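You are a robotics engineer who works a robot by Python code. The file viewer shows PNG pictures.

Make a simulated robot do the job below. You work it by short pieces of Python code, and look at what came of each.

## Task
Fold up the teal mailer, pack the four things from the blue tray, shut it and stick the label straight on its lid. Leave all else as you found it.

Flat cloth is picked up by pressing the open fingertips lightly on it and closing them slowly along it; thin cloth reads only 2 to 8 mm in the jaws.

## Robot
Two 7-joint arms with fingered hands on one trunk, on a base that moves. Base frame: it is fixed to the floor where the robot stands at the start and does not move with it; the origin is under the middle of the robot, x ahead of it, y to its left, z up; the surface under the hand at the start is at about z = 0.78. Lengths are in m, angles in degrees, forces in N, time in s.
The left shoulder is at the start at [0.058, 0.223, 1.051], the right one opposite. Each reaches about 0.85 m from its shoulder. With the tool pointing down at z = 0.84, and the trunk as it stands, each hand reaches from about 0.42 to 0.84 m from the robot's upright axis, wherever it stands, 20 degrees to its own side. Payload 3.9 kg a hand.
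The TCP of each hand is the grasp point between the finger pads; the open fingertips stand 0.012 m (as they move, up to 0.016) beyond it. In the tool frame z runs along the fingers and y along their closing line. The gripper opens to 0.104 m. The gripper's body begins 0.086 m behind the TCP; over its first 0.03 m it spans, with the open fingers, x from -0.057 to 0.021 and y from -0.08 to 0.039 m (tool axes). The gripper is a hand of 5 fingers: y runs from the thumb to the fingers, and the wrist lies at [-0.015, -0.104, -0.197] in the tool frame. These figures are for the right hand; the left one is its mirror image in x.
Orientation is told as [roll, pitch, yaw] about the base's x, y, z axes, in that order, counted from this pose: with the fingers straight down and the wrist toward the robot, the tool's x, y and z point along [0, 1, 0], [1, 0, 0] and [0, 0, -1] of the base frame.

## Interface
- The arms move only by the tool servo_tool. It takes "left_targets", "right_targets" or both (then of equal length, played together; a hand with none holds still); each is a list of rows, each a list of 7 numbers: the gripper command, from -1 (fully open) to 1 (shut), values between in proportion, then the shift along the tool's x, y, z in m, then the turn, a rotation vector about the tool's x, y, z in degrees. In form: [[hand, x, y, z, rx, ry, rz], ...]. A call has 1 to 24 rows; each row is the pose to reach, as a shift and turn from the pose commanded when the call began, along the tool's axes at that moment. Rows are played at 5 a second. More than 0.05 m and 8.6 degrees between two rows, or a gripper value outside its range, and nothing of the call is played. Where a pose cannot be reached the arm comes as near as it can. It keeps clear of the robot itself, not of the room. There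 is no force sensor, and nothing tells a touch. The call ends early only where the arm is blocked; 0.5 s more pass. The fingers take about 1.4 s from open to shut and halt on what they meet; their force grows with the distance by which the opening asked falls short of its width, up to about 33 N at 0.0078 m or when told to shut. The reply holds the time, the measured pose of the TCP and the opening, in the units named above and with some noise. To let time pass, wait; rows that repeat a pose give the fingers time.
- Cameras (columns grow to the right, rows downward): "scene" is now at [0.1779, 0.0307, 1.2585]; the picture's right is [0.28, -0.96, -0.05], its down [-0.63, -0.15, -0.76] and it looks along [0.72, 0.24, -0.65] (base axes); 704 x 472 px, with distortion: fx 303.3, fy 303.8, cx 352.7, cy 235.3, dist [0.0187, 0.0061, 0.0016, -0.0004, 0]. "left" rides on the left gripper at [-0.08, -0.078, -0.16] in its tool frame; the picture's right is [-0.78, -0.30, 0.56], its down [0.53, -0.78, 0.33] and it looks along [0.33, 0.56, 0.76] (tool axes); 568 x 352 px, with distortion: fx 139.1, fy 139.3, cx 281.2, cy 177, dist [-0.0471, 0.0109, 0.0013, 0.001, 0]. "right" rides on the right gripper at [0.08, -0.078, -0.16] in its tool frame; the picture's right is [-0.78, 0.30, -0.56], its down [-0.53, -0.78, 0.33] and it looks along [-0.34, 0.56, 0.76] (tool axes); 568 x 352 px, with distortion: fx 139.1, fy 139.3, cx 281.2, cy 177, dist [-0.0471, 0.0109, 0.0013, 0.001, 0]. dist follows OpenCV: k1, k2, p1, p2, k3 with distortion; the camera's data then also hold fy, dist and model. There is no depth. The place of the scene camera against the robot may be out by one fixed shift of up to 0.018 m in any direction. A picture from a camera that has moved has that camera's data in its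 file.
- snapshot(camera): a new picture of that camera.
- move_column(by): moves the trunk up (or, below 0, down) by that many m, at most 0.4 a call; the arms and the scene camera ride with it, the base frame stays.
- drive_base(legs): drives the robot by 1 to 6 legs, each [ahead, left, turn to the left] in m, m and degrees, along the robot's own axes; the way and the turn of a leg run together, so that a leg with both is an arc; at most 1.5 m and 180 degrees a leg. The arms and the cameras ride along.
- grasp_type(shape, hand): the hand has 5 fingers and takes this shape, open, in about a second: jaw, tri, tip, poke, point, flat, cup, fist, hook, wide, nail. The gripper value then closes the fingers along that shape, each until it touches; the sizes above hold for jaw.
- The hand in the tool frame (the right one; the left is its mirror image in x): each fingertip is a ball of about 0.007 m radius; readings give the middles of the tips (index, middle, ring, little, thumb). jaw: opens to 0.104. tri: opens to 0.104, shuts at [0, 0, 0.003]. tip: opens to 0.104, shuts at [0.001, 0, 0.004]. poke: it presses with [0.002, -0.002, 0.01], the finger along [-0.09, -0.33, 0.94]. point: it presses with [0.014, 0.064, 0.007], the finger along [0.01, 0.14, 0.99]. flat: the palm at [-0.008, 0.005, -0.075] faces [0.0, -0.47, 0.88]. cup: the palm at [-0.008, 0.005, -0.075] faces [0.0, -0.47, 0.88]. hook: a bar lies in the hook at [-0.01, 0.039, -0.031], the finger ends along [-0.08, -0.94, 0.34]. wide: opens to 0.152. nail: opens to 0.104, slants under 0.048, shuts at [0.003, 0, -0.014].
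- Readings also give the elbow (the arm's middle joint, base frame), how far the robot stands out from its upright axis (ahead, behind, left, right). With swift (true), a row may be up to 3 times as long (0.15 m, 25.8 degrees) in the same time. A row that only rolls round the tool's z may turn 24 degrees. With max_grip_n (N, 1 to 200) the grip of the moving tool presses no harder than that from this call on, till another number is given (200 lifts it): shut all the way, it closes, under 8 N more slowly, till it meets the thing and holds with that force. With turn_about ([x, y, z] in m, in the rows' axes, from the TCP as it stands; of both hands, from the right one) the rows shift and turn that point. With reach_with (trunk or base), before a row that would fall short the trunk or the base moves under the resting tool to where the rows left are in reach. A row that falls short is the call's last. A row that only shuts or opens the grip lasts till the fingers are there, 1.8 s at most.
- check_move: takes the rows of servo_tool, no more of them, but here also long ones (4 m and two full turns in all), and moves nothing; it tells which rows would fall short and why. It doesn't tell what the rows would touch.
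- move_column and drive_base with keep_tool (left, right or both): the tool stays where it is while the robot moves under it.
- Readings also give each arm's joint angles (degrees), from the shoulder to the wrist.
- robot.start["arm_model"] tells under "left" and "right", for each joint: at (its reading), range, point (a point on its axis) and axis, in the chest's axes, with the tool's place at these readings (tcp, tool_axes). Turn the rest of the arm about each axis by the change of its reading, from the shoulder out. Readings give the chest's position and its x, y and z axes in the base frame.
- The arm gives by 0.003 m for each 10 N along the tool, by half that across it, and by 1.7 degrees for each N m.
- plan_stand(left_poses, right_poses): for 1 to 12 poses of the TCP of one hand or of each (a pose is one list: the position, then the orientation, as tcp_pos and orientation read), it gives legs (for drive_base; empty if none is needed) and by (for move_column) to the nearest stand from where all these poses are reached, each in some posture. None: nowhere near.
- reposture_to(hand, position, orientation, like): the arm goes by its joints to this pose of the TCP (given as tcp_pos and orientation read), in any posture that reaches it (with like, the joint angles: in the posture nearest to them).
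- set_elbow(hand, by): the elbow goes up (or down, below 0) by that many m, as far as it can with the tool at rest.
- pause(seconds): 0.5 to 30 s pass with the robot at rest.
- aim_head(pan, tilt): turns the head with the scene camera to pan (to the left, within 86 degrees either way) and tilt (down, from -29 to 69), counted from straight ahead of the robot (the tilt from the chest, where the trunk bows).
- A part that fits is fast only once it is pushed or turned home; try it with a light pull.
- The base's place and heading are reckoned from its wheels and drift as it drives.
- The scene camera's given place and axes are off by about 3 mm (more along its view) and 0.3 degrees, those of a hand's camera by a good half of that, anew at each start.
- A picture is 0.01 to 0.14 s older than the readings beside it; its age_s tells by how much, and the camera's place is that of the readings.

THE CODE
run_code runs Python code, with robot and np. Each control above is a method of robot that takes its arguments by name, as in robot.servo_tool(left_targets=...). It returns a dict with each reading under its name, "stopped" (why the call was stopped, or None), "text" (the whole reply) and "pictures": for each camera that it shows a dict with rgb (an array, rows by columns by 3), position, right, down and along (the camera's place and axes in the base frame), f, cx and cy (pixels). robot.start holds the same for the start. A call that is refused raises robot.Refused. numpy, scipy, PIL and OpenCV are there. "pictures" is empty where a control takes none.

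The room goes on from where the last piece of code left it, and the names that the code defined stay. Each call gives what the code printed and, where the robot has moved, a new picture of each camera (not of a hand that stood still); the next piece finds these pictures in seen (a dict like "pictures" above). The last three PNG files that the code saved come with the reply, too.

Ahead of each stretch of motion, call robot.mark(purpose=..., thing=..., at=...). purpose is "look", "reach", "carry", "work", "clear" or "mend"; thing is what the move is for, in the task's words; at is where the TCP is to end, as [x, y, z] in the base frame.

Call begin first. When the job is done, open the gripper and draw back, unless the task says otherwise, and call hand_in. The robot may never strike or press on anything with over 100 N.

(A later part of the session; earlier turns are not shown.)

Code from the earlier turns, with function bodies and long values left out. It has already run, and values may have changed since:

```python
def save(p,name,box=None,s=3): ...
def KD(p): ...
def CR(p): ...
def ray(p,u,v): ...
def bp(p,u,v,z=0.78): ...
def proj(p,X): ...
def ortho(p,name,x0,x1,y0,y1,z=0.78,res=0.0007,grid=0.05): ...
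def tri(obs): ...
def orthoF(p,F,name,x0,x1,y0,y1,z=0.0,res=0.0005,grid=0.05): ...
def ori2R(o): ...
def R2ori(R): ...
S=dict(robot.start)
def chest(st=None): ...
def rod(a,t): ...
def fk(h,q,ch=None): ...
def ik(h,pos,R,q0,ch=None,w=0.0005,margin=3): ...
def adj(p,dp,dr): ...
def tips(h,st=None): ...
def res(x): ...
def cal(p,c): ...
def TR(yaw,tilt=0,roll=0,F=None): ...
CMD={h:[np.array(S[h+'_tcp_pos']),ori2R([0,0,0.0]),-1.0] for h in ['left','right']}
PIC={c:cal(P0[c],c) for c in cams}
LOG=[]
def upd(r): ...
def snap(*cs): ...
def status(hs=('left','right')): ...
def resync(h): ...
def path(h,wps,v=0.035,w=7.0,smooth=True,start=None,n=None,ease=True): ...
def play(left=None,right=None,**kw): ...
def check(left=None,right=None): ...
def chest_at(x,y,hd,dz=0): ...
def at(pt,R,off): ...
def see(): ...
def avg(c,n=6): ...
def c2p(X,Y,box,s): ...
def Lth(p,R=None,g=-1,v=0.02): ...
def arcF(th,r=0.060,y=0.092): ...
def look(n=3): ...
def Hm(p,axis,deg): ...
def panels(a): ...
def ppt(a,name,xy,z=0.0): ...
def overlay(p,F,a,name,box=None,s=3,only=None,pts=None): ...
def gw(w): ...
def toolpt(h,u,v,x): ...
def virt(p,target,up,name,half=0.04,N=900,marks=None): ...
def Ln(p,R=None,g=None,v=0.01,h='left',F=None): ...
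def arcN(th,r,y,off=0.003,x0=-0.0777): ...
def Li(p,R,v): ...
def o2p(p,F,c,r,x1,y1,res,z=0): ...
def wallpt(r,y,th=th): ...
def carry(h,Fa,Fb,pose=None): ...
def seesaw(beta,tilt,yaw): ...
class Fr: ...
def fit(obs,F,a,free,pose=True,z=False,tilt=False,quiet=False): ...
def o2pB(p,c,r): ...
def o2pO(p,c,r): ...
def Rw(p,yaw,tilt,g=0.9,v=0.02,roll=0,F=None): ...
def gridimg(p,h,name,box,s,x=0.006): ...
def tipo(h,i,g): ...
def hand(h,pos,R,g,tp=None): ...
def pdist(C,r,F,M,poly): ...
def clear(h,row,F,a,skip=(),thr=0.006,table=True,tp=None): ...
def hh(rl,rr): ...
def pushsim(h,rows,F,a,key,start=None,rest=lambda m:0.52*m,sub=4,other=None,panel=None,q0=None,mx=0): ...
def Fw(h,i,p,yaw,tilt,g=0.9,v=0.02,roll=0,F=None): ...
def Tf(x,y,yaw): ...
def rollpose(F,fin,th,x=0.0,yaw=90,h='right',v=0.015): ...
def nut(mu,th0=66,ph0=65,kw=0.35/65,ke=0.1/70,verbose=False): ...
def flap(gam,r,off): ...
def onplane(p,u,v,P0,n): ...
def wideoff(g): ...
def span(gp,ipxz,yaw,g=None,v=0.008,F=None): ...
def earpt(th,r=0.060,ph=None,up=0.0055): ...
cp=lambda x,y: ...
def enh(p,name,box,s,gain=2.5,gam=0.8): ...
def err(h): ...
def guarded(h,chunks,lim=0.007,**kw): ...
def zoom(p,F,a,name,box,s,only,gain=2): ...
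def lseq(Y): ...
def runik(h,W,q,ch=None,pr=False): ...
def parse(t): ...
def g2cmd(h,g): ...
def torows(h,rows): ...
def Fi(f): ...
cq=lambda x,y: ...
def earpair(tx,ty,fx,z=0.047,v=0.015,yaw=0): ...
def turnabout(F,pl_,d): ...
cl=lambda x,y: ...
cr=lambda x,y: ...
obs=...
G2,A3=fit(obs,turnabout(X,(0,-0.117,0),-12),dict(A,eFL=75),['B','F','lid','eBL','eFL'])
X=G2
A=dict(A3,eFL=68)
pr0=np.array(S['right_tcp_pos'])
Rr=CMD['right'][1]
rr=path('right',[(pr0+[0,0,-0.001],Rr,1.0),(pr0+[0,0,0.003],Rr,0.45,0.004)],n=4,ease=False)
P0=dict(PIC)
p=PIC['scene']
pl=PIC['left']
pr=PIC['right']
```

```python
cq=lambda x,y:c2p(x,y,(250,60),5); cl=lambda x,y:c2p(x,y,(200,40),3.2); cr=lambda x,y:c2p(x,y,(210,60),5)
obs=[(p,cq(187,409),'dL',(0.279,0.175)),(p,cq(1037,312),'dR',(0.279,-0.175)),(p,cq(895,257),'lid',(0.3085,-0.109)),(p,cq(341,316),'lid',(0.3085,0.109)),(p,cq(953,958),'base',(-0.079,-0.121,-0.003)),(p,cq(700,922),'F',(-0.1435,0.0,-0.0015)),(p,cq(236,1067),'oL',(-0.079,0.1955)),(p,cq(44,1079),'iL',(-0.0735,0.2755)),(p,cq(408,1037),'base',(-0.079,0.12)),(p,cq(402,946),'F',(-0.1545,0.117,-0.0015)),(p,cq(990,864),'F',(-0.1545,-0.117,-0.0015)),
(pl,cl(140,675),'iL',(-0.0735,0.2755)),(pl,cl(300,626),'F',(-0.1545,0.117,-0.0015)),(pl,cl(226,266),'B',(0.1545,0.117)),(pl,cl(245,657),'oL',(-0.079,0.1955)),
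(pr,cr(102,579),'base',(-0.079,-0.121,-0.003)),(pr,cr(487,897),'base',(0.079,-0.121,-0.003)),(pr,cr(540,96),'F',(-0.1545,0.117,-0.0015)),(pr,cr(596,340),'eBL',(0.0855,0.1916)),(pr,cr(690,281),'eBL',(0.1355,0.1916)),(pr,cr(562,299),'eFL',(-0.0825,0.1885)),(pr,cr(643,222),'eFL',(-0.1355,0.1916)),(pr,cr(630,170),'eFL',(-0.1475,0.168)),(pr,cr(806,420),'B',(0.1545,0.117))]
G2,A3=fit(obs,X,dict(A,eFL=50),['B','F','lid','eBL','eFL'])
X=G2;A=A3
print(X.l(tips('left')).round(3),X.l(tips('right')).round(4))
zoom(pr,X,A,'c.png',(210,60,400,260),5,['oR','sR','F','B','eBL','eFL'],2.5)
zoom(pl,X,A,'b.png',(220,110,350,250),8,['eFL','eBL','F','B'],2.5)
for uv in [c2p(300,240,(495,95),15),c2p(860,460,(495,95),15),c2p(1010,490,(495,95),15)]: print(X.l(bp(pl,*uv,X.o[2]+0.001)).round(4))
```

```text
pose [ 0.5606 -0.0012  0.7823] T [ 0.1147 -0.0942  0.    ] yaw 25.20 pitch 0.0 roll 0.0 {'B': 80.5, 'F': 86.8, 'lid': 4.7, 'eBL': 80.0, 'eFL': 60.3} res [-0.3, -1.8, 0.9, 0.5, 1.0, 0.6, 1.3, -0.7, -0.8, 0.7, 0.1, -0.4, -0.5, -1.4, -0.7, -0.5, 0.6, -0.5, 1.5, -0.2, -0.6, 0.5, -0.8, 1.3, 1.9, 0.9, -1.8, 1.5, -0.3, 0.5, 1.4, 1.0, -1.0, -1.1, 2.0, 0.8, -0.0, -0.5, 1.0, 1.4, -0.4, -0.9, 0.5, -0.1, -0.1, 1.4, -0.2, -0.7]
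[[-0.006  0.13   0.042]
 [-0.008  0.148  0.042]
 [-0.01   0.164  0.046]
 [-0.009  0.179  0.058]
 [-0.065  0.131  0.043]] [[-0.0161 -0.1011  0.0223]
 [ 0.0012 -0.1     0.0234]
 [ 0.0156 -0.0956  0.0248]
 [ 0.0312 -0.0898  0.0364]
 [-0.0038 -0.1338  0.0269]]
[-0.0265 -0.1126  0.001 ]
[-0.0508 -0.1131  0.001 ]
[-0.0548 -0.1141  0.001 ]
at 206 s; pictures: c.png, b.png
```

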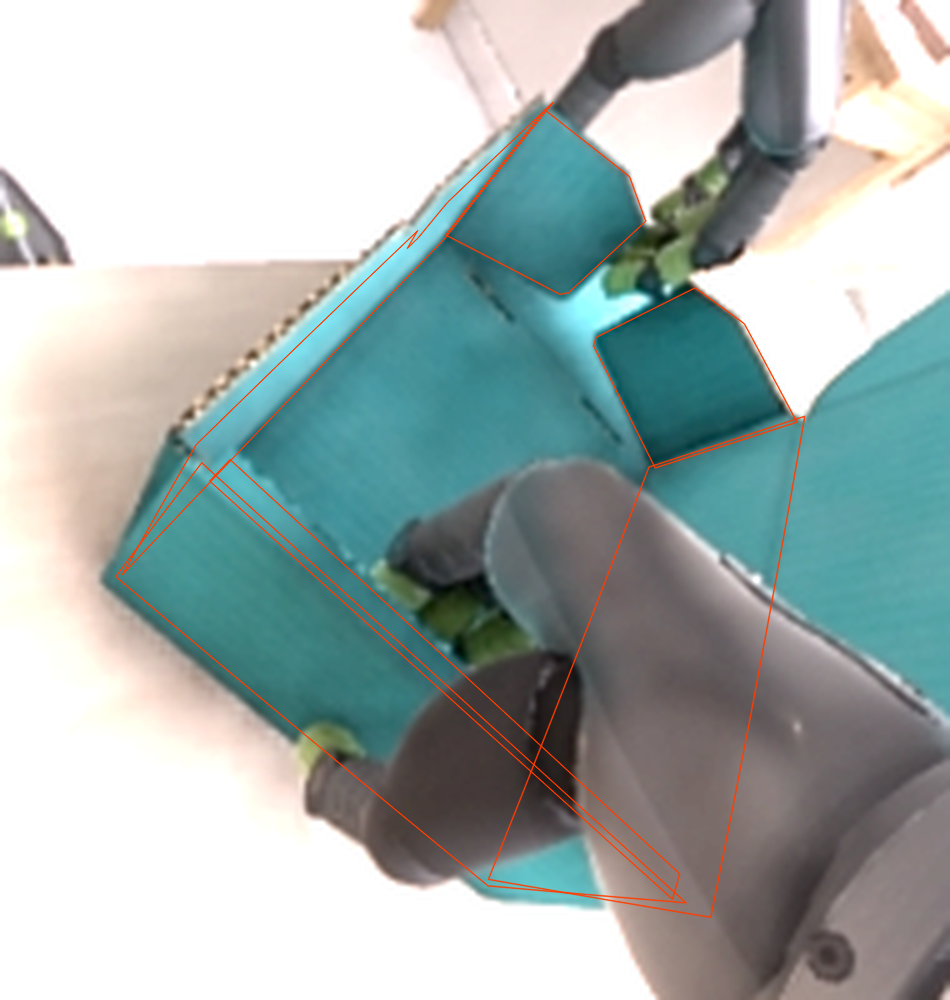

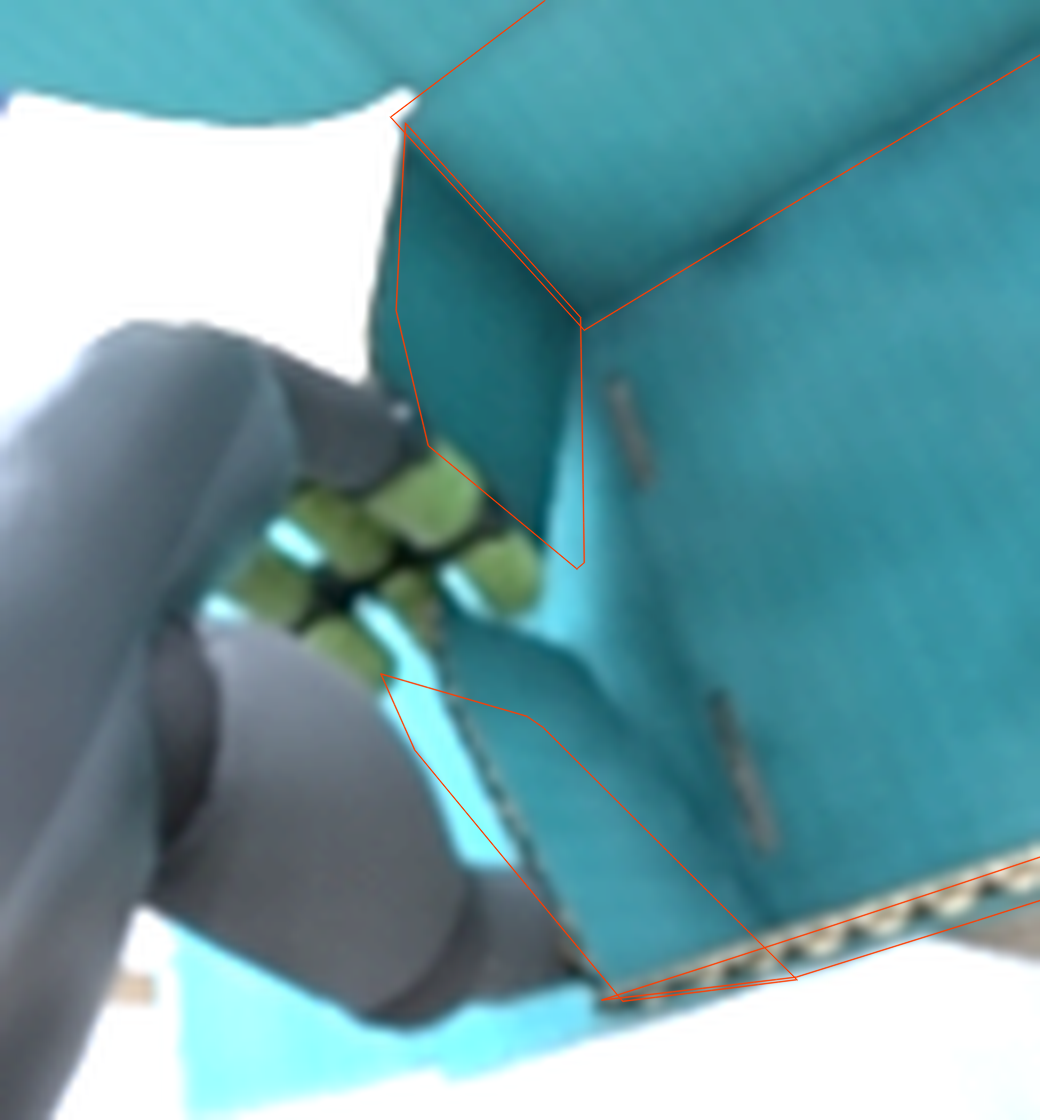

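```python
aR=dict(A,oR=90,sR=80,iR=100,eFR=90,eBR=90,B=86)
print(ppt(aR,'sR',(0,-0.1955),-0.003).round(4),ppt(aR,'sR',(0,-0.2025),-0.003).round(4),ppt(aR,'iR',(0,-0.2755),-0.003).round(4))
Rp=(X.w((0.013,-0.1172,0.030)),TR(93,5,0,X),0.85)
print('R',clear('right',Rp,X,aR,thr=0.012),ik('right',Rp[0],Rp[1],S['right_joint angles'])[:3])
for yaw,tilt,roll,x in [(-90,20,0,-0.066),(-90,25,10,-0.062),(-90,25,-10,-0.062),(-70,20,0,-0.064),(-45,15,0,-0.06),(-45,25,0,-0.06),(-20,15,0,-0.055),(0,15,0,-0.05)]:
    w=Fw('left',0,(x,-0.115,0.084),yaw,tilt,0.9,roll=roll)
    q,e,ea,pts=ik('left',w[0],w[1],S['left_joint angles'])
    tp=X.l(w[0]+np.array([tipo('left',i,0.9) for i in range(5)])@w[1].T)
    print(yaw,tilt,roll,hh(w,Rp),clear('left',w,X,aR,thr=0.004),round(e*1000),q.round().astype(int),tp.round(3).tolist())
```

```text
[ 0.     -0.1203  0.0761] [ 0.     -0.1134  0.0773] [ 0.     -0.1113  0.0025]
R ['eFR:idx1.00 9', 'eBR:idx1.00 2', 'oR:th1.00 -1', 'sR:idx0.44 9', 'iR:idx1.00 -2'] (array([ 64.67769783,  19.0235434 , -42.60625258,  37.24397186,
        87.00374489, -92.4460236 , -94.99990654]), np.float64(9.069811668084518e-07), np.float64(0.00028136409692237164))
-90 20 0 lit0.67-palm -0 ['oR:mid1.00 3', 'sR:idx1.00 -0', 'iR:idx1.00 2'] 0 [ 56   3 -57  72  73 -51 -34] [[-0.066, -0.115, 0.084], [-0.049, -0.116, 0.084], [-0.033, -0.115, 0.088], [-0.018, -0.112, 0.1], [-0.06, -0.096, 0.078]]
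-90 25 10 lit0.83-palm 2 ['oR:idx1.00 3', 'sR:idx1.00 -0', 'iR:idx1.00 2'] 0 [ 53   7 -62  81  64 -40 -29] [[-0.062, -0.115, 0.084], [-0.045, -0.115, 0.087], [-0.03, -0.112, 0.093], [-0.018, -0.107, 0.107], [-0.056, -0.096, 0.077]]
-90 25 -10 lit0.50-palm -13 ['oR:mid1.00 1', 'sR:mid1.00 -2', 'iR:mid1.00 -0'] 0 [ 57   1 -55  61  92 -54 -48] [[-0.062, -0.115, 0.084], [-0.045, -0.117, 0.082], [-0.029, -0.117, 0.083], [-0.012, -0.114, 0.092], [-0.056, -0.097, 0.075]]
-70 20 0 lit0.78-idx0.00 -1 ['oR:idx1.00 3', 'sR:idx1.00 -0', 'iR:idx1.00 2'] 0 [ 59   8 -71  85  44 -42  13] [[-0.064, -0.115, 0.084], [-0.048, -0.11, 0.084], [-0.033, -0.103, 0.088], [-0.02, -0.096, 0.1], [-0.065, -0.095, 0.078]]
-45 15 0 lit0.78-idx0.00 8 ['oR:idx1.00 3', 'sR:idx1.00 -0', 'iR:idx1.00 2'] 0 [ 59   1 -73  89  18 -64  48] [[-0.06, -0.115, 0.084], [-0.047, -0.104, 0.084], [-0.037, -0.092, 0.088], [-0.027, -0.08, 0.1], [-0.07, -0.097, 0.08]]
-45 25 0 lit0.83-idx0.00 14 ['oR:idx1.00 3', 'sR:idx1.00 -0', 'iR:idx1.00 2'] 0 [ 56   5 -77  93   5 -57  57] [[-0.06, -0.115, 0.084], [-0.047, -0.104, 0.084], [-0.037, -0.091, 0.088], [-0.029, -0.078, 0.1], [-0.069, -0.098, 0.076]]
-20 15 0 ring0.67-idx0.00 21 ['oR:idx1.00 3', 'sR:idx1.00 -0', 'iR:idx1.00 2'] 0 [ 58  -8 -75  83   3 -84  69] [[-0.055, -0.115, 0.084], [-0.048, -0.099, 0.084], [-0.044, -0.084, 0.088], [-0.04, -0.069, 0.1], [-0.072, -0.103, 0.08]]
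0 15 0 mid0.67-idx0.00 24 ['oR:idx1.00 3', 'sR:th1.00 -2', 'iR:th1.00 -3'] 0 [ 59 -18 -76  70  -2 -97  82] [[-0.05, -0.115, 0.084], [-0.049, -0.098, 0.084], [-0.05, -0.082, 0.088], [-0.052, -0.067, 0.1], [-0.07, -0.109, 0.08]]
at 206 s; pictures: none, as the robot has not moved
```

```python
print(X.l(CMD['right'][0]),R2ori(CMD['right'][1])[2]-X.yaw)
Rp=(X.w((-0.001,-0.1172,0.029)),TR(93,1,0,X),1.0,0.004)
rr=path('right',[(Rp[0],Rp[1],0.6,0.004),Rp],n=5,ease=False)
for yaw,x in [(-30,-0.06),(-20,-0.057),(-15,-0.056)]:
    w=Fw('left',0,(x,-0.115,0.080),yaw,18,0.9); print(yaw,hh(w,Rp),clear('left',w,X,aR,thr=0.004))
l0=CMD['left']
wl=[(l0[0]+[0,0,0.05],l0[1],l0[2],0.025),Fw('left',0,(-0.035,0.03,0.115),-10,10,0.6,v=0.045),Fw('left',0,(-0.058,-0.095,0.108),-22,18,0.9,v=0.04),Fw('left',0,(-0.058,-0.113,0.098),-22,18,0.9,v=0.015)]
rl=path('left',wl); print(len(rl))
for r in rl: print(X.l(r[0]).round(3),clear('left',r,X,A,thr=0.008),hh(r,Rp))
_=check(left=rl,right=rr)
```

```text
[-0.00726764 -0.11772276  0.0274    ] 100.26072251902774
-30 ring0.67-idx0.00 7 ['F:th0.94 -1', 'eFR:idx1.00 3', 'oR:idx1.00 -0', 'sR:idx1.00 -4', 'iR:idx1.00 -2']
-20 ring0.67-idx0.00 10 ['F:th0.94 -0', 'eFR:idx1.00 3', 'oR:idx1.00 -0', 'sR:idx1.00 -4', 'iR:idx1.00 -2']
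-15 ring0.67-idx0.00 12 ['F:th0.94 -0', 'eFR:idx1.00 3', 'oR:idx1.00 -0', 'sR:idx1.00 -4', 'iR:idx1.00 -2']
11
[-0.033  0.132  0.059] ['eFL:th0.89 -8', 'eBL:idx0.83 6'] cam-idx0.00 160
[-0.033  0.132  0.082] ['eFL:th1.00 2'] cam-idx0.00 174
[-0.036  0.12   0.099] [] cam-idx0.00 182
[-0.042  0.089  0.105] [] idx0.67-mid0.00 152
[-0.048  0.058  0.112] [] idx0.78-mid0.00 122
[-0.053  0.025  0.115] [] idx0.83-idx0.00 90
[-0.057 -0.012  0.113] [] idx0.83-idx0.00 55
[-0.061 -0.049  0.111] [] idx0.83-idx0.00 28
[-0.065 -0.086  0.109] [] mid0.83-idx0.00 17
[-0.065 -0.098  0.102] [] ring0.83-idx0.00 13
[-0.065 -0.104  0.099] [] ring0.83-idx0.00 10
every row is in reach
left fingertips at the last pose, as now bent (base frame): [[0.573, -0.127, 0.886], [0.572, -0.11, 0.886], [0.57, -0.093, 0.89], [0.567, -0.078, 0.902], [0.516, -0.122, 0.869]]
right fingertips at the last pose, as now bent (base frame): [[0.597, -0.096, 0.81], [0.612, -0.088, 0.811], [0.624, -0.077, 0.812], [0.636, -0.069, 0.824], [0.612, -0.114, 0.813]]
at 206 s; pictures: scene
```

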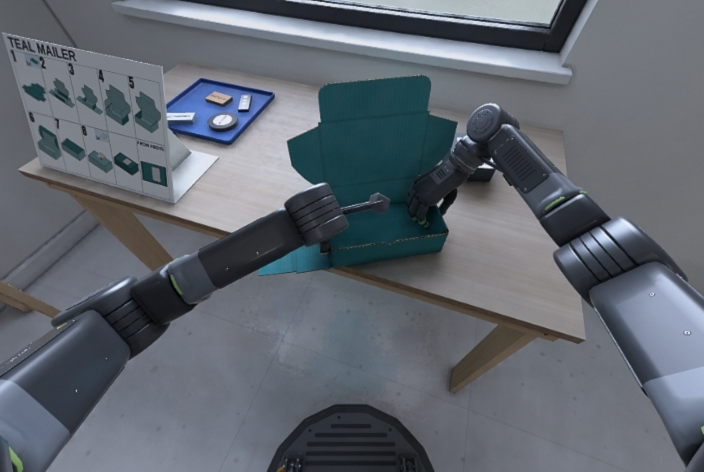

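```python
wl=[(l0[0]+[0,0,0.05],l0[1],l0[2],0.025),Fw('left',0,(-0.035,0.03,0.115),-8,8,0.6,v=0.045),Fw('left',0,(-0.056,-0.095,0.108),-18,12,0.9,v=0.04),Fw('left',0,(-0.055,-0.113,0.098),-18,12,0.9,v=0.015)]
rl=path('left',wl)
robot.mark(purpose='reach',thing='teal mailer: top of the right inner wall',at=rl[-1][0].tolist())
play(left=rl,right=rr,max_grip_n=7); status(); look(6)
print(X.l(tips('left')).round(3),X.l(tips('right')).round(4))
a=dict(aR,eFL=35,eBL=72)
overlay(PIC['scene'],X,a,'a.png',(250,60,490,290),5)
zoom(PIC['left'],X,a,'b.png',(200,60,450,300),4.5,None,2)
zoom(PIC['right'],X,a,'c.png',(200,80,360,250),6,['oR','sR','F','B','eBL','eFL'],2.5)
```

```text
left B [-0.1107 -0.182   0.1015] ori [-0.1, -11.8, 7.3] err [-2.3  0.1 -0.7] 0.2 deg w 0.0041 wide q [69.3, -7.4, -83.6, 83.3, 17.5, -86.4, 78.9]
right B [-0.0453 -0.1858  0.0304] ori [0.3, -0.8, 118.2] err [ 0.1 -0.3 -0.9] 0.4 deg w 0.0133 jaw q [61.5, 22.3, -43.7, 48.7, 84.9, -91.8, -88.0]
t 209.5 stopped None chest [0.0145, -0.0886, 1.1602]
[[-0.057 -0.111  0.098]
 [-0.051 -0.096  0.097]
 [-0.046 -0.08   0.102]
 [-0.043 -0.065  0.113]
 [-0.074 -0.1    0.093]] [[-0.0078 -0.1039  0.0252]
 [ 0.0089 -0.1028  0.0239]
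 [ 0.0262 -0.1021  0.028 ]
 [ 0.0411 -0.1028  0.0404]
 [-0.0012 -0.1272  0.0262]]
at 209 s; pictures: scene, right, left, a.png, b.png, c.png
```

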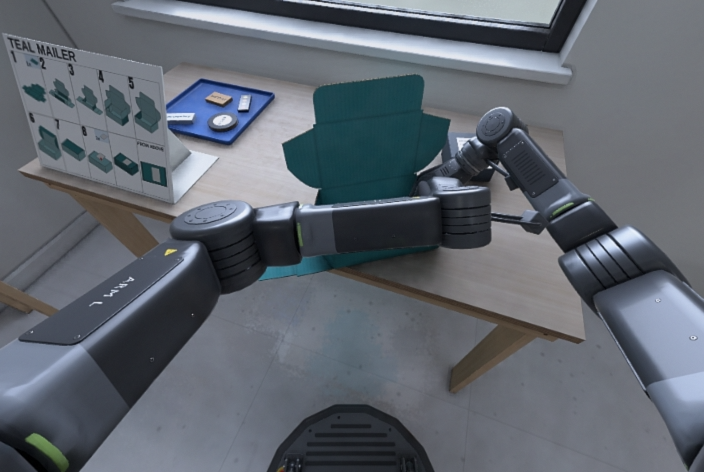

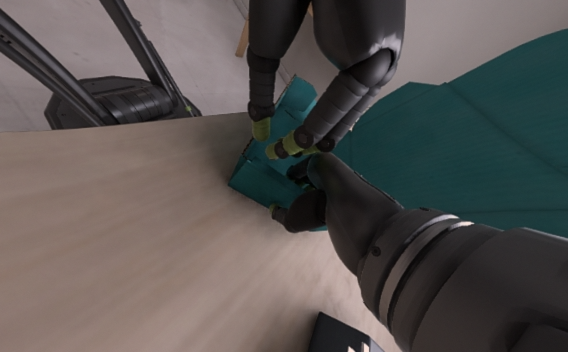

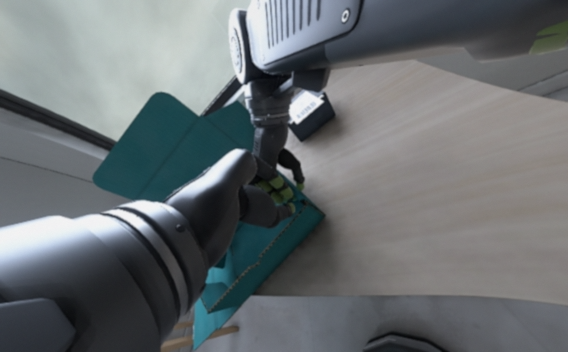

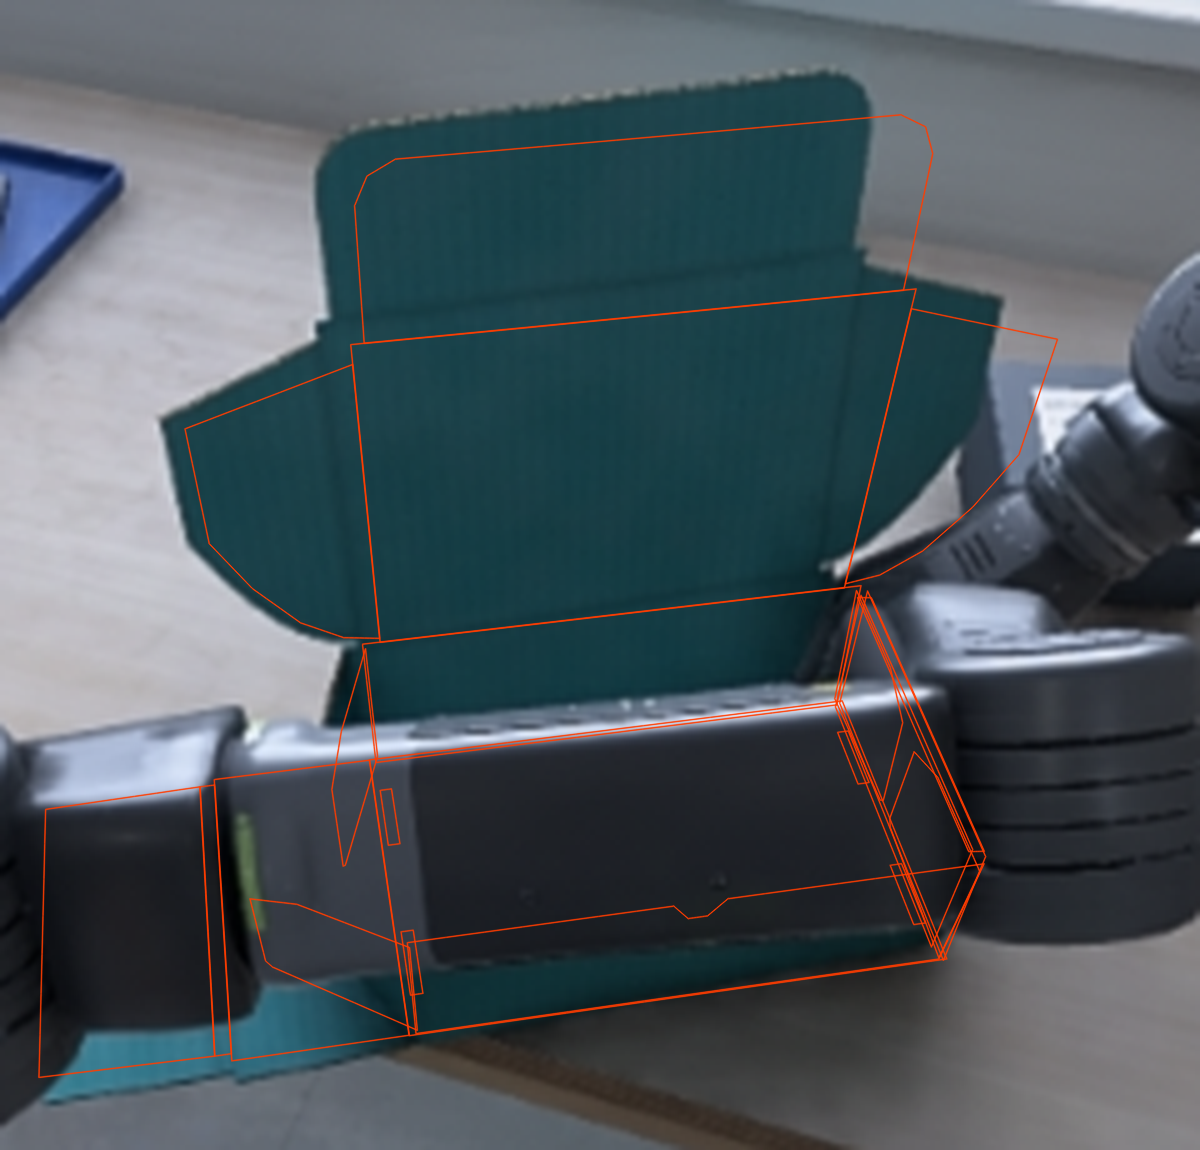

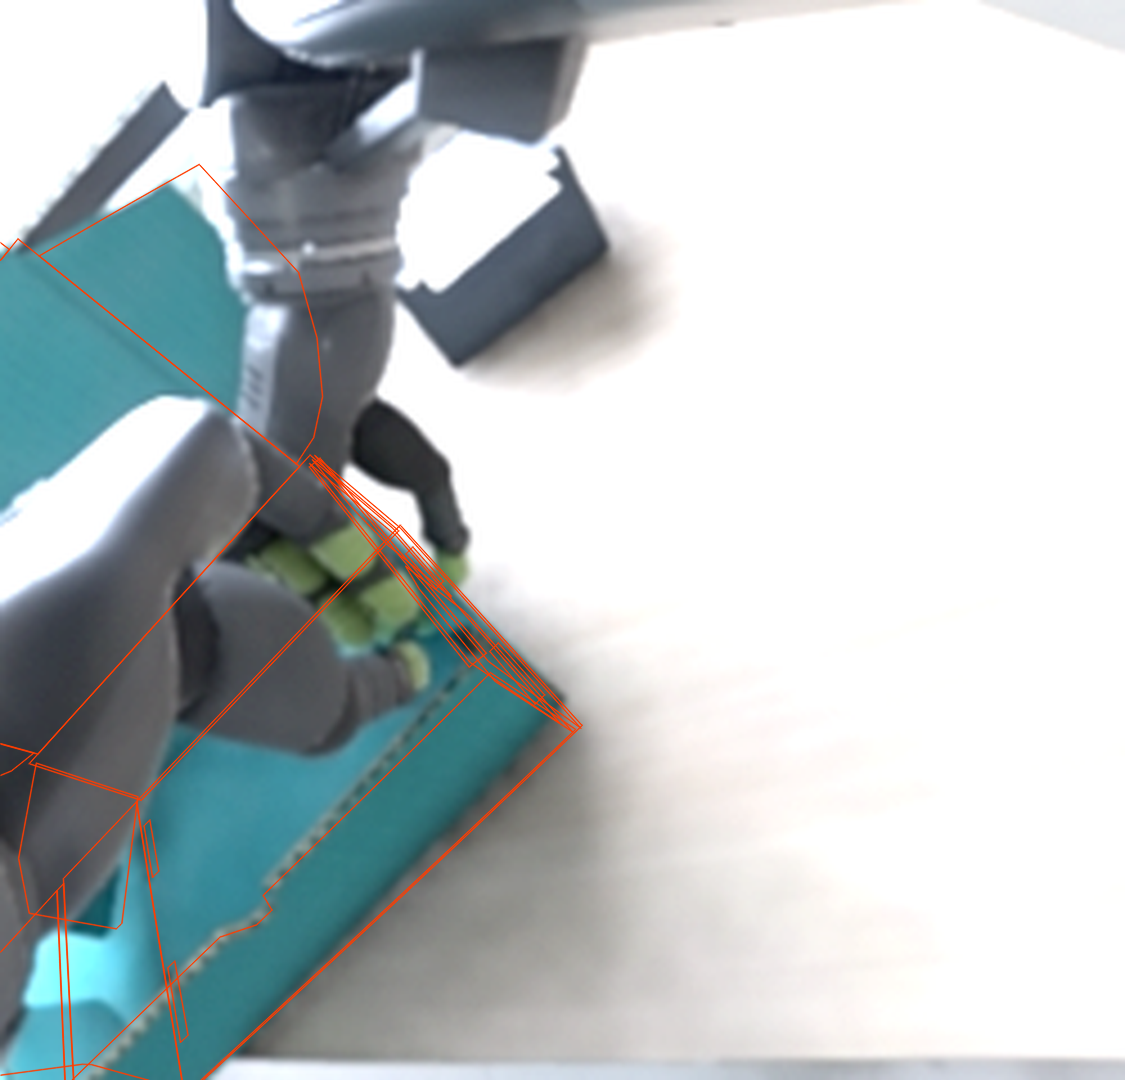

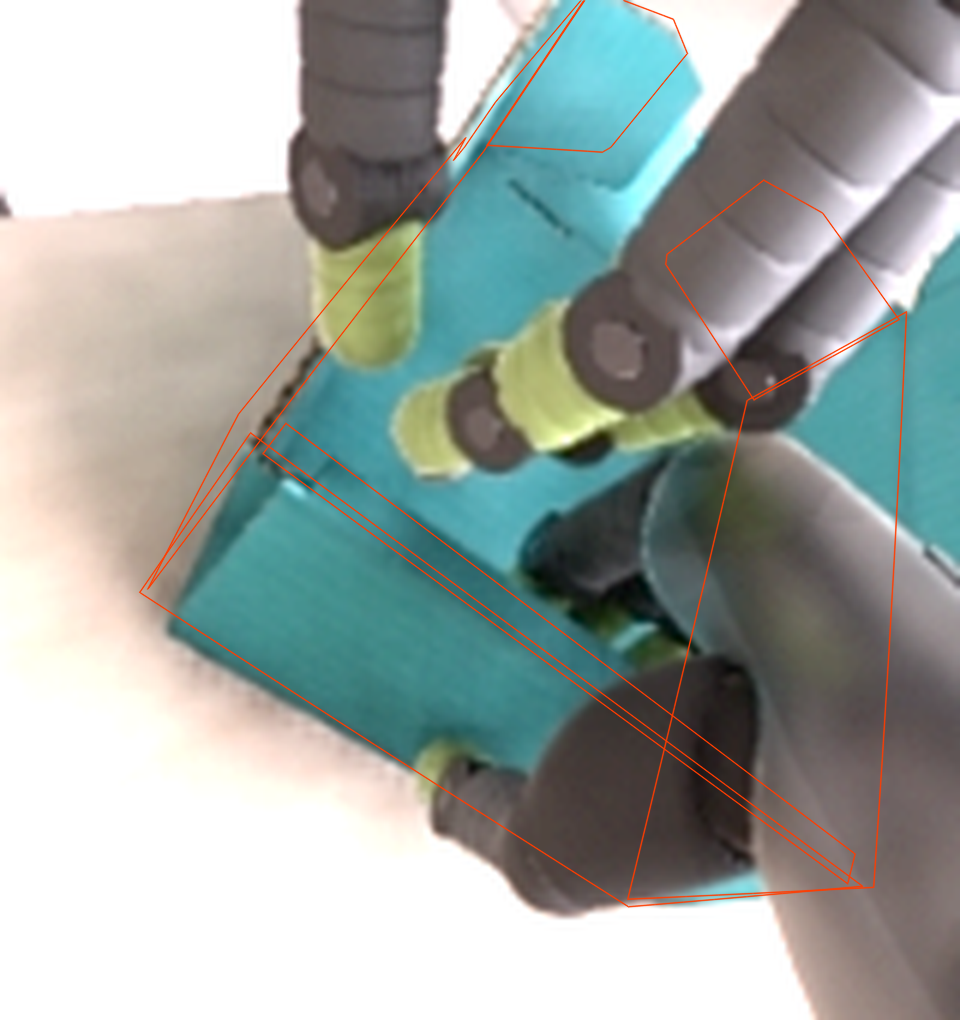

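```python
p=PIC['scene']; pl=PIC['left']; pr=PIC['right']
cq=lambda x,y:c2p(x,y,(250,60),5); cl=lambda x,y:c2p(x,y,(200,60),4.5); cr=lambda x,y:c2p(x,y,(200,80),6)
obs=[(p,cq(160,420),'dL',(0.279,0.175)),(p,cq(1003,300),'dR',(0.279,-0.175)),(p,cq(866,250),'lid',(0.3085,-0.109)),(p,cq(316,323),'lid',(0.3085,0.109)),(p,cq(238,1083),'oL',(-0.079,0.1955)),(p,cq(48,1104),'iL',(-0.0735,0.2755)),
(pl,cl(566,698),'base',(-0.079,-0.121,-0.003)),(pl,cl(477,655),'F',(-0.1545,-0.117,-0.0015)),(pl,cl(168,182),'dR',(0.279,-0.175)),(pl,(194.5,349),'iL',(-0.0735,0.2755)),
(pr,cr(166,631),'base',(-0.079,-0.121,-0.003)),(pr,cr(252,440),'F',(-0.1545,-0.117,-0.0015)),(pr,cr(283,483),'oR',(-0.079,-0.1955,-0.003)),(pr,cr(540,207),'base',(-0.042,0.114)),(pr,cr(618,190),'eFL',(-0.0825,0.1885)),(pr,cr(702,90),'eFL',(-0.1355,0.1916))]
G2,A3=fit(obs,X,dict(aR,eFL=45),['B','F','eFL','oR'])
X=G2;A=dict(A3,eBL=72)
print(X.l(tips('left')).round(4),X.l(tips('right')).round(4))
def gz(p,name,box,s,pts,gain=2.5,only=()):
    q=dict(p); q['rgb']=(np.clip(p['rgb'].astype(float)*gain/255,0,1)**0.8*255).astype(np.uint8); overlay(q,X,A,name,box,s,only,pts)
pts=np.r_[tips('left')[[0,4]],X.w(np.array([[x,y,z] for x in (-0.0755,-0.05,-0.025) for y,z in ((-0.1215,0.0755),(-0.112,0.0765))]))]
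gz(pl,'b.png',(275,175,335,235),17,pts,only=['sR'])
gz(pr,'c.png',(230,125,310,195),14,pts,only=['sR'])
```

```text
pose [0.562  0.0029 0.7823] T [ 0.1158 -0.09    0.    ] yaw 28.49 pitch 0.0 roll 0.0 {'B': 80.5, 'F': 84.4, 'eFL': 59.1, 'oR': 90.1} res [0.4, -1.1, 0.8, -0.2, 0.4, -0.0, 1.3, -0.4, -0.2, -1.2, -1.2, -0.1, 1.4, 1.6, 1.9, 0.7, 0.9, -0.3, -0.6, 2.6, 0.2, -0.1, 1.3, 0.3, 1.3, 0.7, 0.7, 0.3, 0.2, -0.2, 0.7, -0.2]
[[-0.0664 -0.1108  0.0978]
 [-0.0595 -0.096   0.0971]
 [-0.0536 -0.0799  0.1015]
 [-0.0495 -0.0658  0.1134]
 [-0.0831 -0.0989  0.0935]] [[-1.690e-02 -1.063e-01  2.520e-02]
 [-1.000e-04 -1.061e-01  2.390e-02]
 [ 1.720e-02 -1.064e-01  2.800e-02]
 [ 3.200e-02 -1.079e-01  4.040e-02]
 [-1.160e-02 -1.299e-01  2.620e-02]]
at 209 s; pictures: b.png, c.png
```

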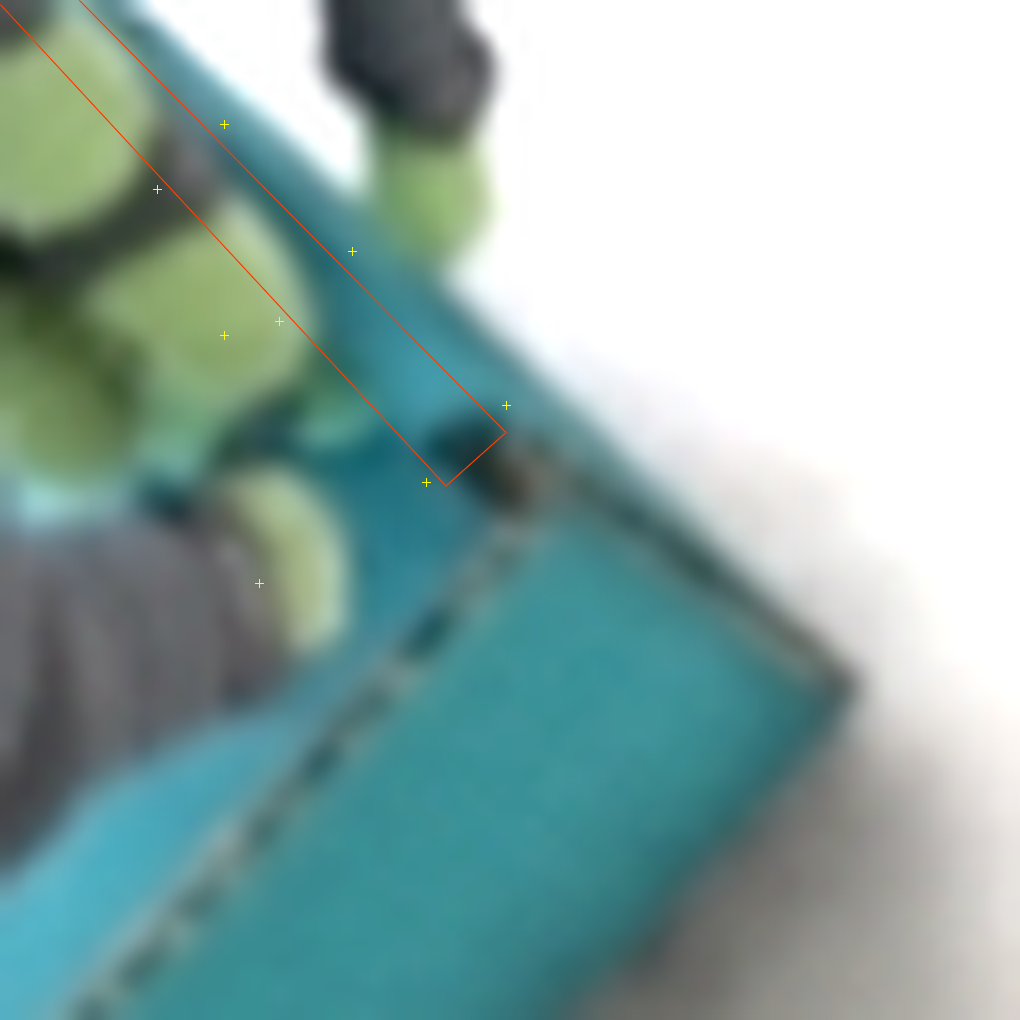

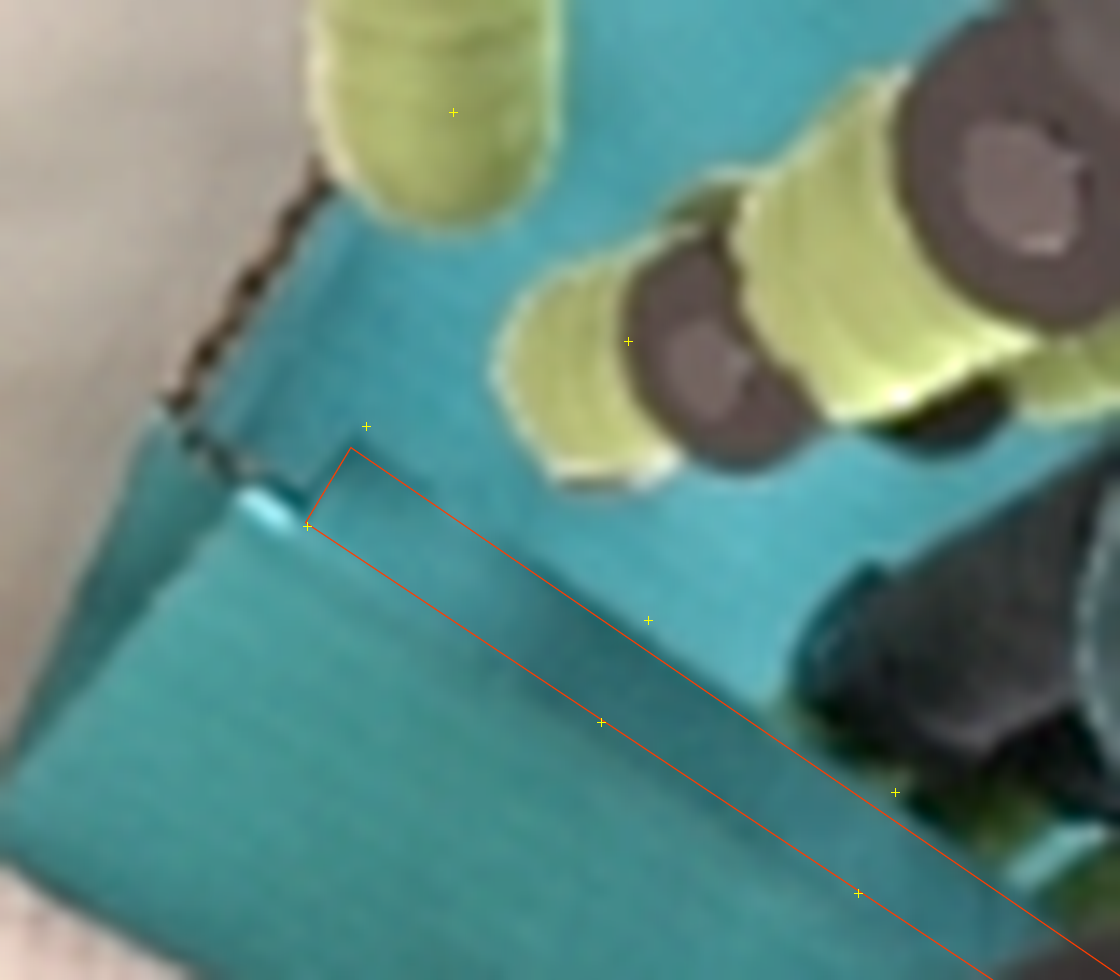

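```python
l0=CMD['left']; it=X.l(tips('left'))[0]
d=lambda tgt:l0[0]+X.R@(np.array(tgt)-it)
wl=[(d((-0.055,-0.1162,0.089)),l0[1],0.9,0.008),(d((-0.055,-0.1162,0.0765)),l0[1],0.9,0.004)]
print(hh(wl[-1],CMD['right']))
P0=dict(PIC)
robot.mark(purpose='work',thing='teal mailer: press the right tabs into their slots',at=wl[-1][0].tolist())
play(left=path('left',wl),max_grip_n=200); status(); look(6)
print(X.l(tips('left')).round(4),X.l(tips('right')).round(4))
print([l for l in LOG[-1].split('\n') if not l.split(':')[0] in S])
pts=np.r_[tips('left')[[0,4]]]
gz(PIC['left'],'b.png',(275,175,335,235),17,pts,only=['sR'])
gz(PIC['right'],'c.png',(230,125,310,195),14,pts,only=['sR'])
overlay(PIC['scene'],X,A,'a.png',(250,60,490,290),4)
```

```text
ring0.61-idx0.00 -7
left B [-0.1006 -0.1875  0.0903] ori [-0.3, -13.7, 7.4] err [-3.7 -3.1  9.5] 1.7 deg w 0.004 wide q [70.7, -8.2, -87.6, 79.7, 17.5, -82.3, 82.1]
right B [-0.0453 -0.1857  0.0286] ori [1.3, -1.3, 117.9] err [ 0.1 -0.2 -2.7] 1.4 deg w 0.0136 jaw q [62.2, 21.3, -43.7, 45.3, 85.0, -92.2, -89.2]
t 211.1 stopped None chest [0.0133, -0.0883, 1.1605]
[[-0.0577 -0.1183  0.087 ]
 [-0.0528 -0.1031  0.0863]
 [-0.0464 -0.0873  0.0903]
 [-0.0413 -0.0731  0.1024]
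 [-0.0743 -0.1065  0.0819]] [[-0.0166 -0.1074  0.0232]
 [-0.0007 -0.107   0.0227]
 [ 0.0173 -0.1064  0.0259]
 [ 0.0312 -0.1074  0.0374]
 [-0.0108 -0.1279  0.0247]]
[]
at 211 s; pictures: scene, left, b.png, c.png, a.png
```

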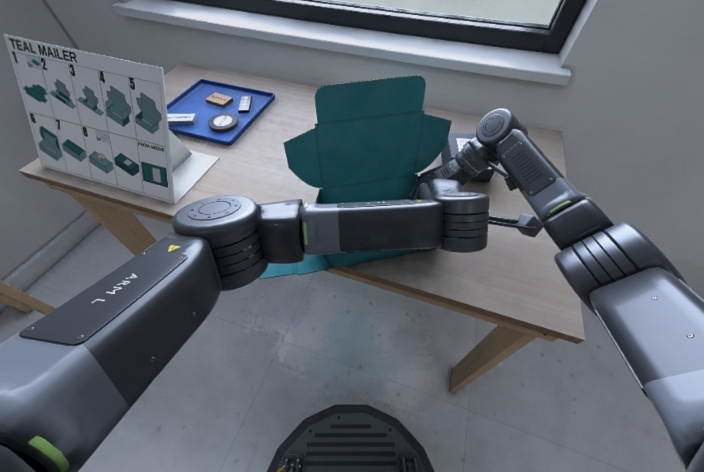

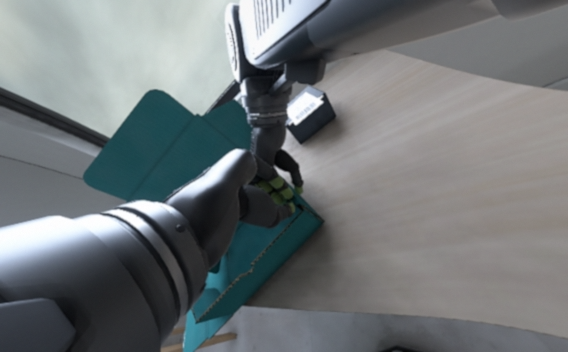

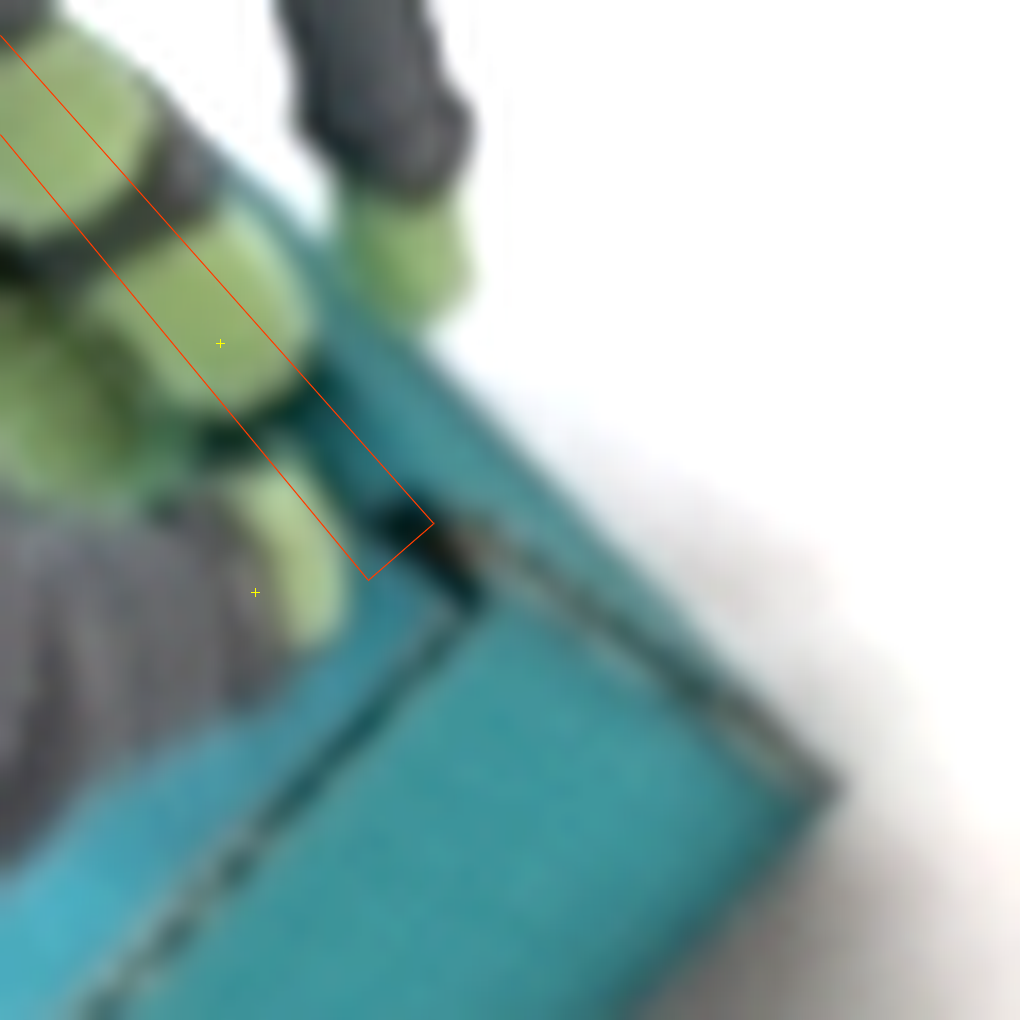

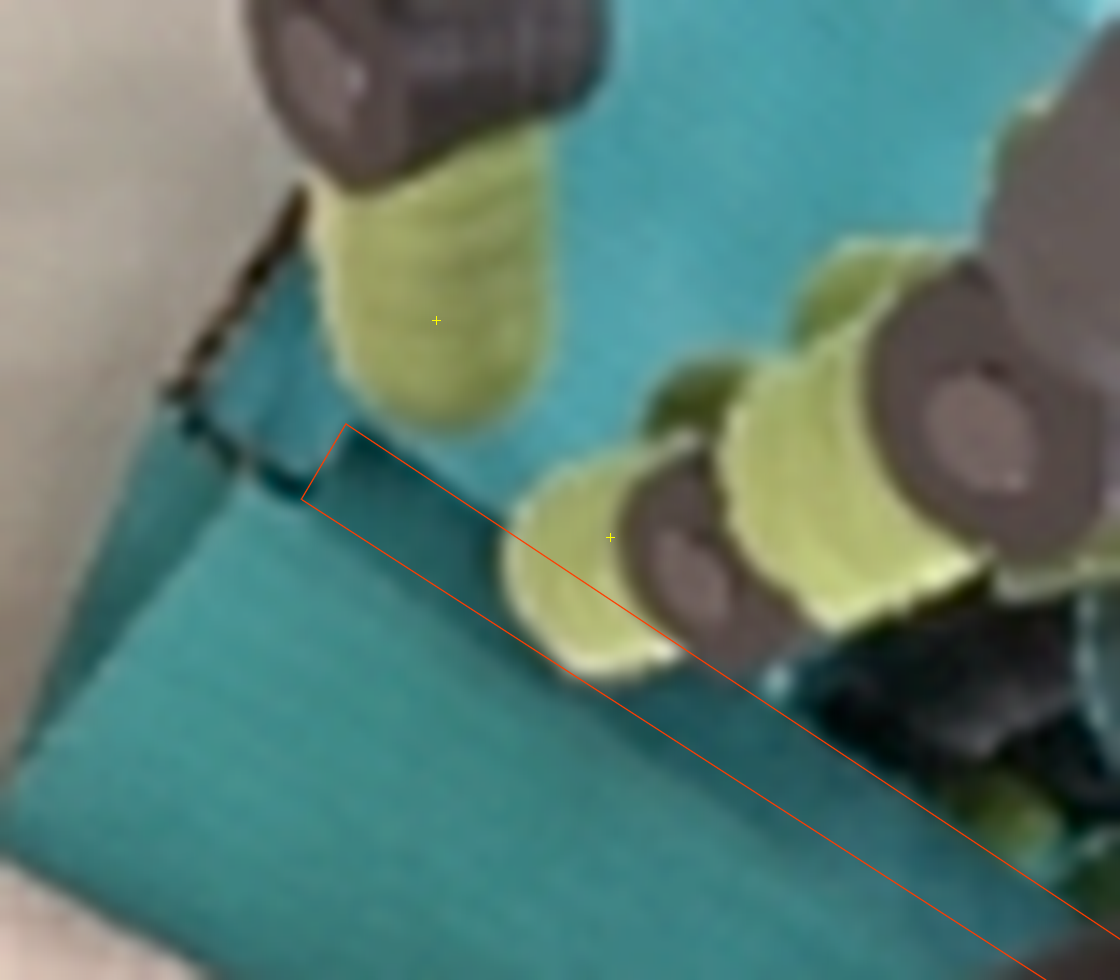

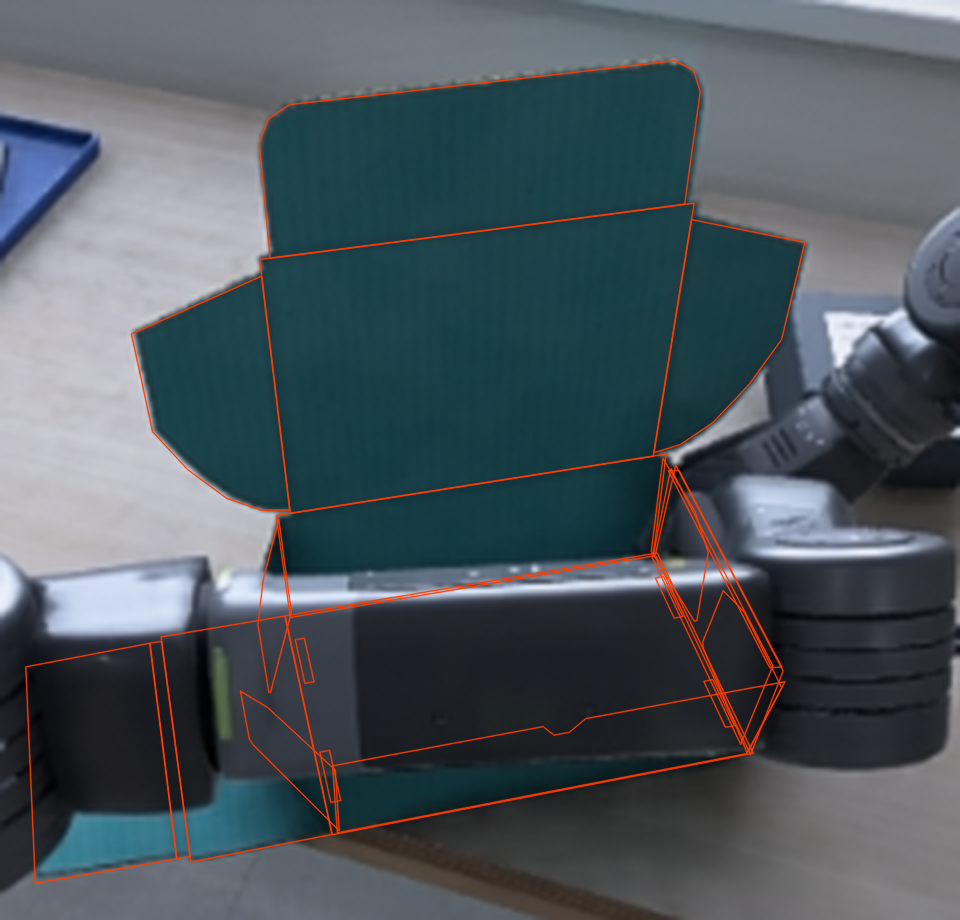

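```python
Rp=CMD['right']
print('now',hh((np.array(S['left_tcp_pos']),ori2R(S['left_orientation']),0.9),(np.array(S['right_tcp_pos']),ori2R(S['right_orientation']),0.8)))
for yaw,tilt,roll,x in [(-20,12,0,-0.055),(0,12,0,-0.055),(10,8,0,-0.052),(20,8,0,-0.052),(0,12,10,-0.055),(0,12,-10,-0.055),(-10,18,0,-0.058),(-20,25,0,-0.062),(0,18,0,-0.058)]:
    w=Fw('left',0,(x,-0.1165,0.083),yaw,tilt,0.9,roll=roll)
    q,e,ea,pts=ik('left',w[0],w[1],S['left_joint angles'])
    tp=X.l(w[0]+np.array([tipo('left',i,0.9) for i in range(5)])@w[1].T)
    print(yaw,tilt,roll,x,hh(w,(Rp[0],Rp[1],0.8)),[c for c in clear('left',w,X,A,thr=0.002) if 'idx1' not in c],round(e*1000),q.round().astype(int),tp[[1,4]].round(3).tolist())
```

```text
now ring0.78-idx0.00 1
-20 12 0 -0.055 ring0.72-idx0.00 -3 ['iR:th1.00 1'] 0 [ 71  -8 -87  78  19 -82  82] [[-0.048, -0.101, 0.083], [-0.072, -0.104, 0.08]]
0 12 0 -0.055 mid0.56-palm 6 ['sR:th1.00 -4', 'iR:th1.00 -3'] 0 [ 69 -19 -86  66  16 -96  93] [[-0.054, -0.099, 0.083], [-0.075, -0.11, 0.08]]
10 8 0 -0.052 idx0.50-palm 1 ['oR:th1.00 1', 'sR:th1.00 -4', 'iR:th1.00 -2'] 7 [ 75 -20 -90  61  29 -96 103] [[-0.054, -0.1, 0.083], [-0.073, -0.114, 0.081]]
20 8 0 -0.052 idx0.50-palm 0 ['oR:th1.00 -1', 'sR:th1.00 -3', 'iR:th1.00 -1'] 18 [ 76 -20 -90  61  31 -99 110] [[-0.057, -0.1, 0.083], [-0.073, -0.118, 0.081]]
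0 12 10 -0.055 mid0.56-palm 6 ['sR:th1.00 -3', 'iR:th1.00 -2'] 12 [ 74 -20 -90  63  23 -98  91] [[-0.055, -0.1, 0.086], [-0.075, -0.111, 0.081]]
0 12 -10 -0.055 mid0.61-idx0.00 5 ['oR:th1.00 2', 'sR:th1.00 -4', 'iR:th1.00 -4'] 0 [ 67 -12 -84  76  12 -91  98] [[-0.053, -0.1, 0.08], [-0.075, -0.11, 0.079]]
-10 18 0 -0.058 ring0.72-idx0.00 8 ['sR:th1.00 -1', 'iR:th1.00 -3'] 0 [ 69 -13 -90  75  11 -91  91] [[-0.054, -0.1, 0.083], [-0.076, -0.107, 0.078]]
-20 25 0 -0.062 ring0.83-idx0.06 9 ['F:th0.94 -1', 'iR:th1.00 -1'] 0 [ 68  -8 -94  84   4 -85  91] [[-0.055, -0.101, 0.083], [-0.078, -0.104, 0.075]]
0 18 0 -0.058 mid0.72-idx0.00 13 ['F:th1.00 1', 'eFR:th1.00 1', 'oR:th1.00 1', 'sR:th1.00 -4', 'iR:th1.00 -4'] 0 [ 68 -19 -89  67  11 -97  96] [[-0.057, -0.099, 0.083], [-0.078, -0.11, 0.078]]
at 211 s; pictures: none, as the robot has not moved
```

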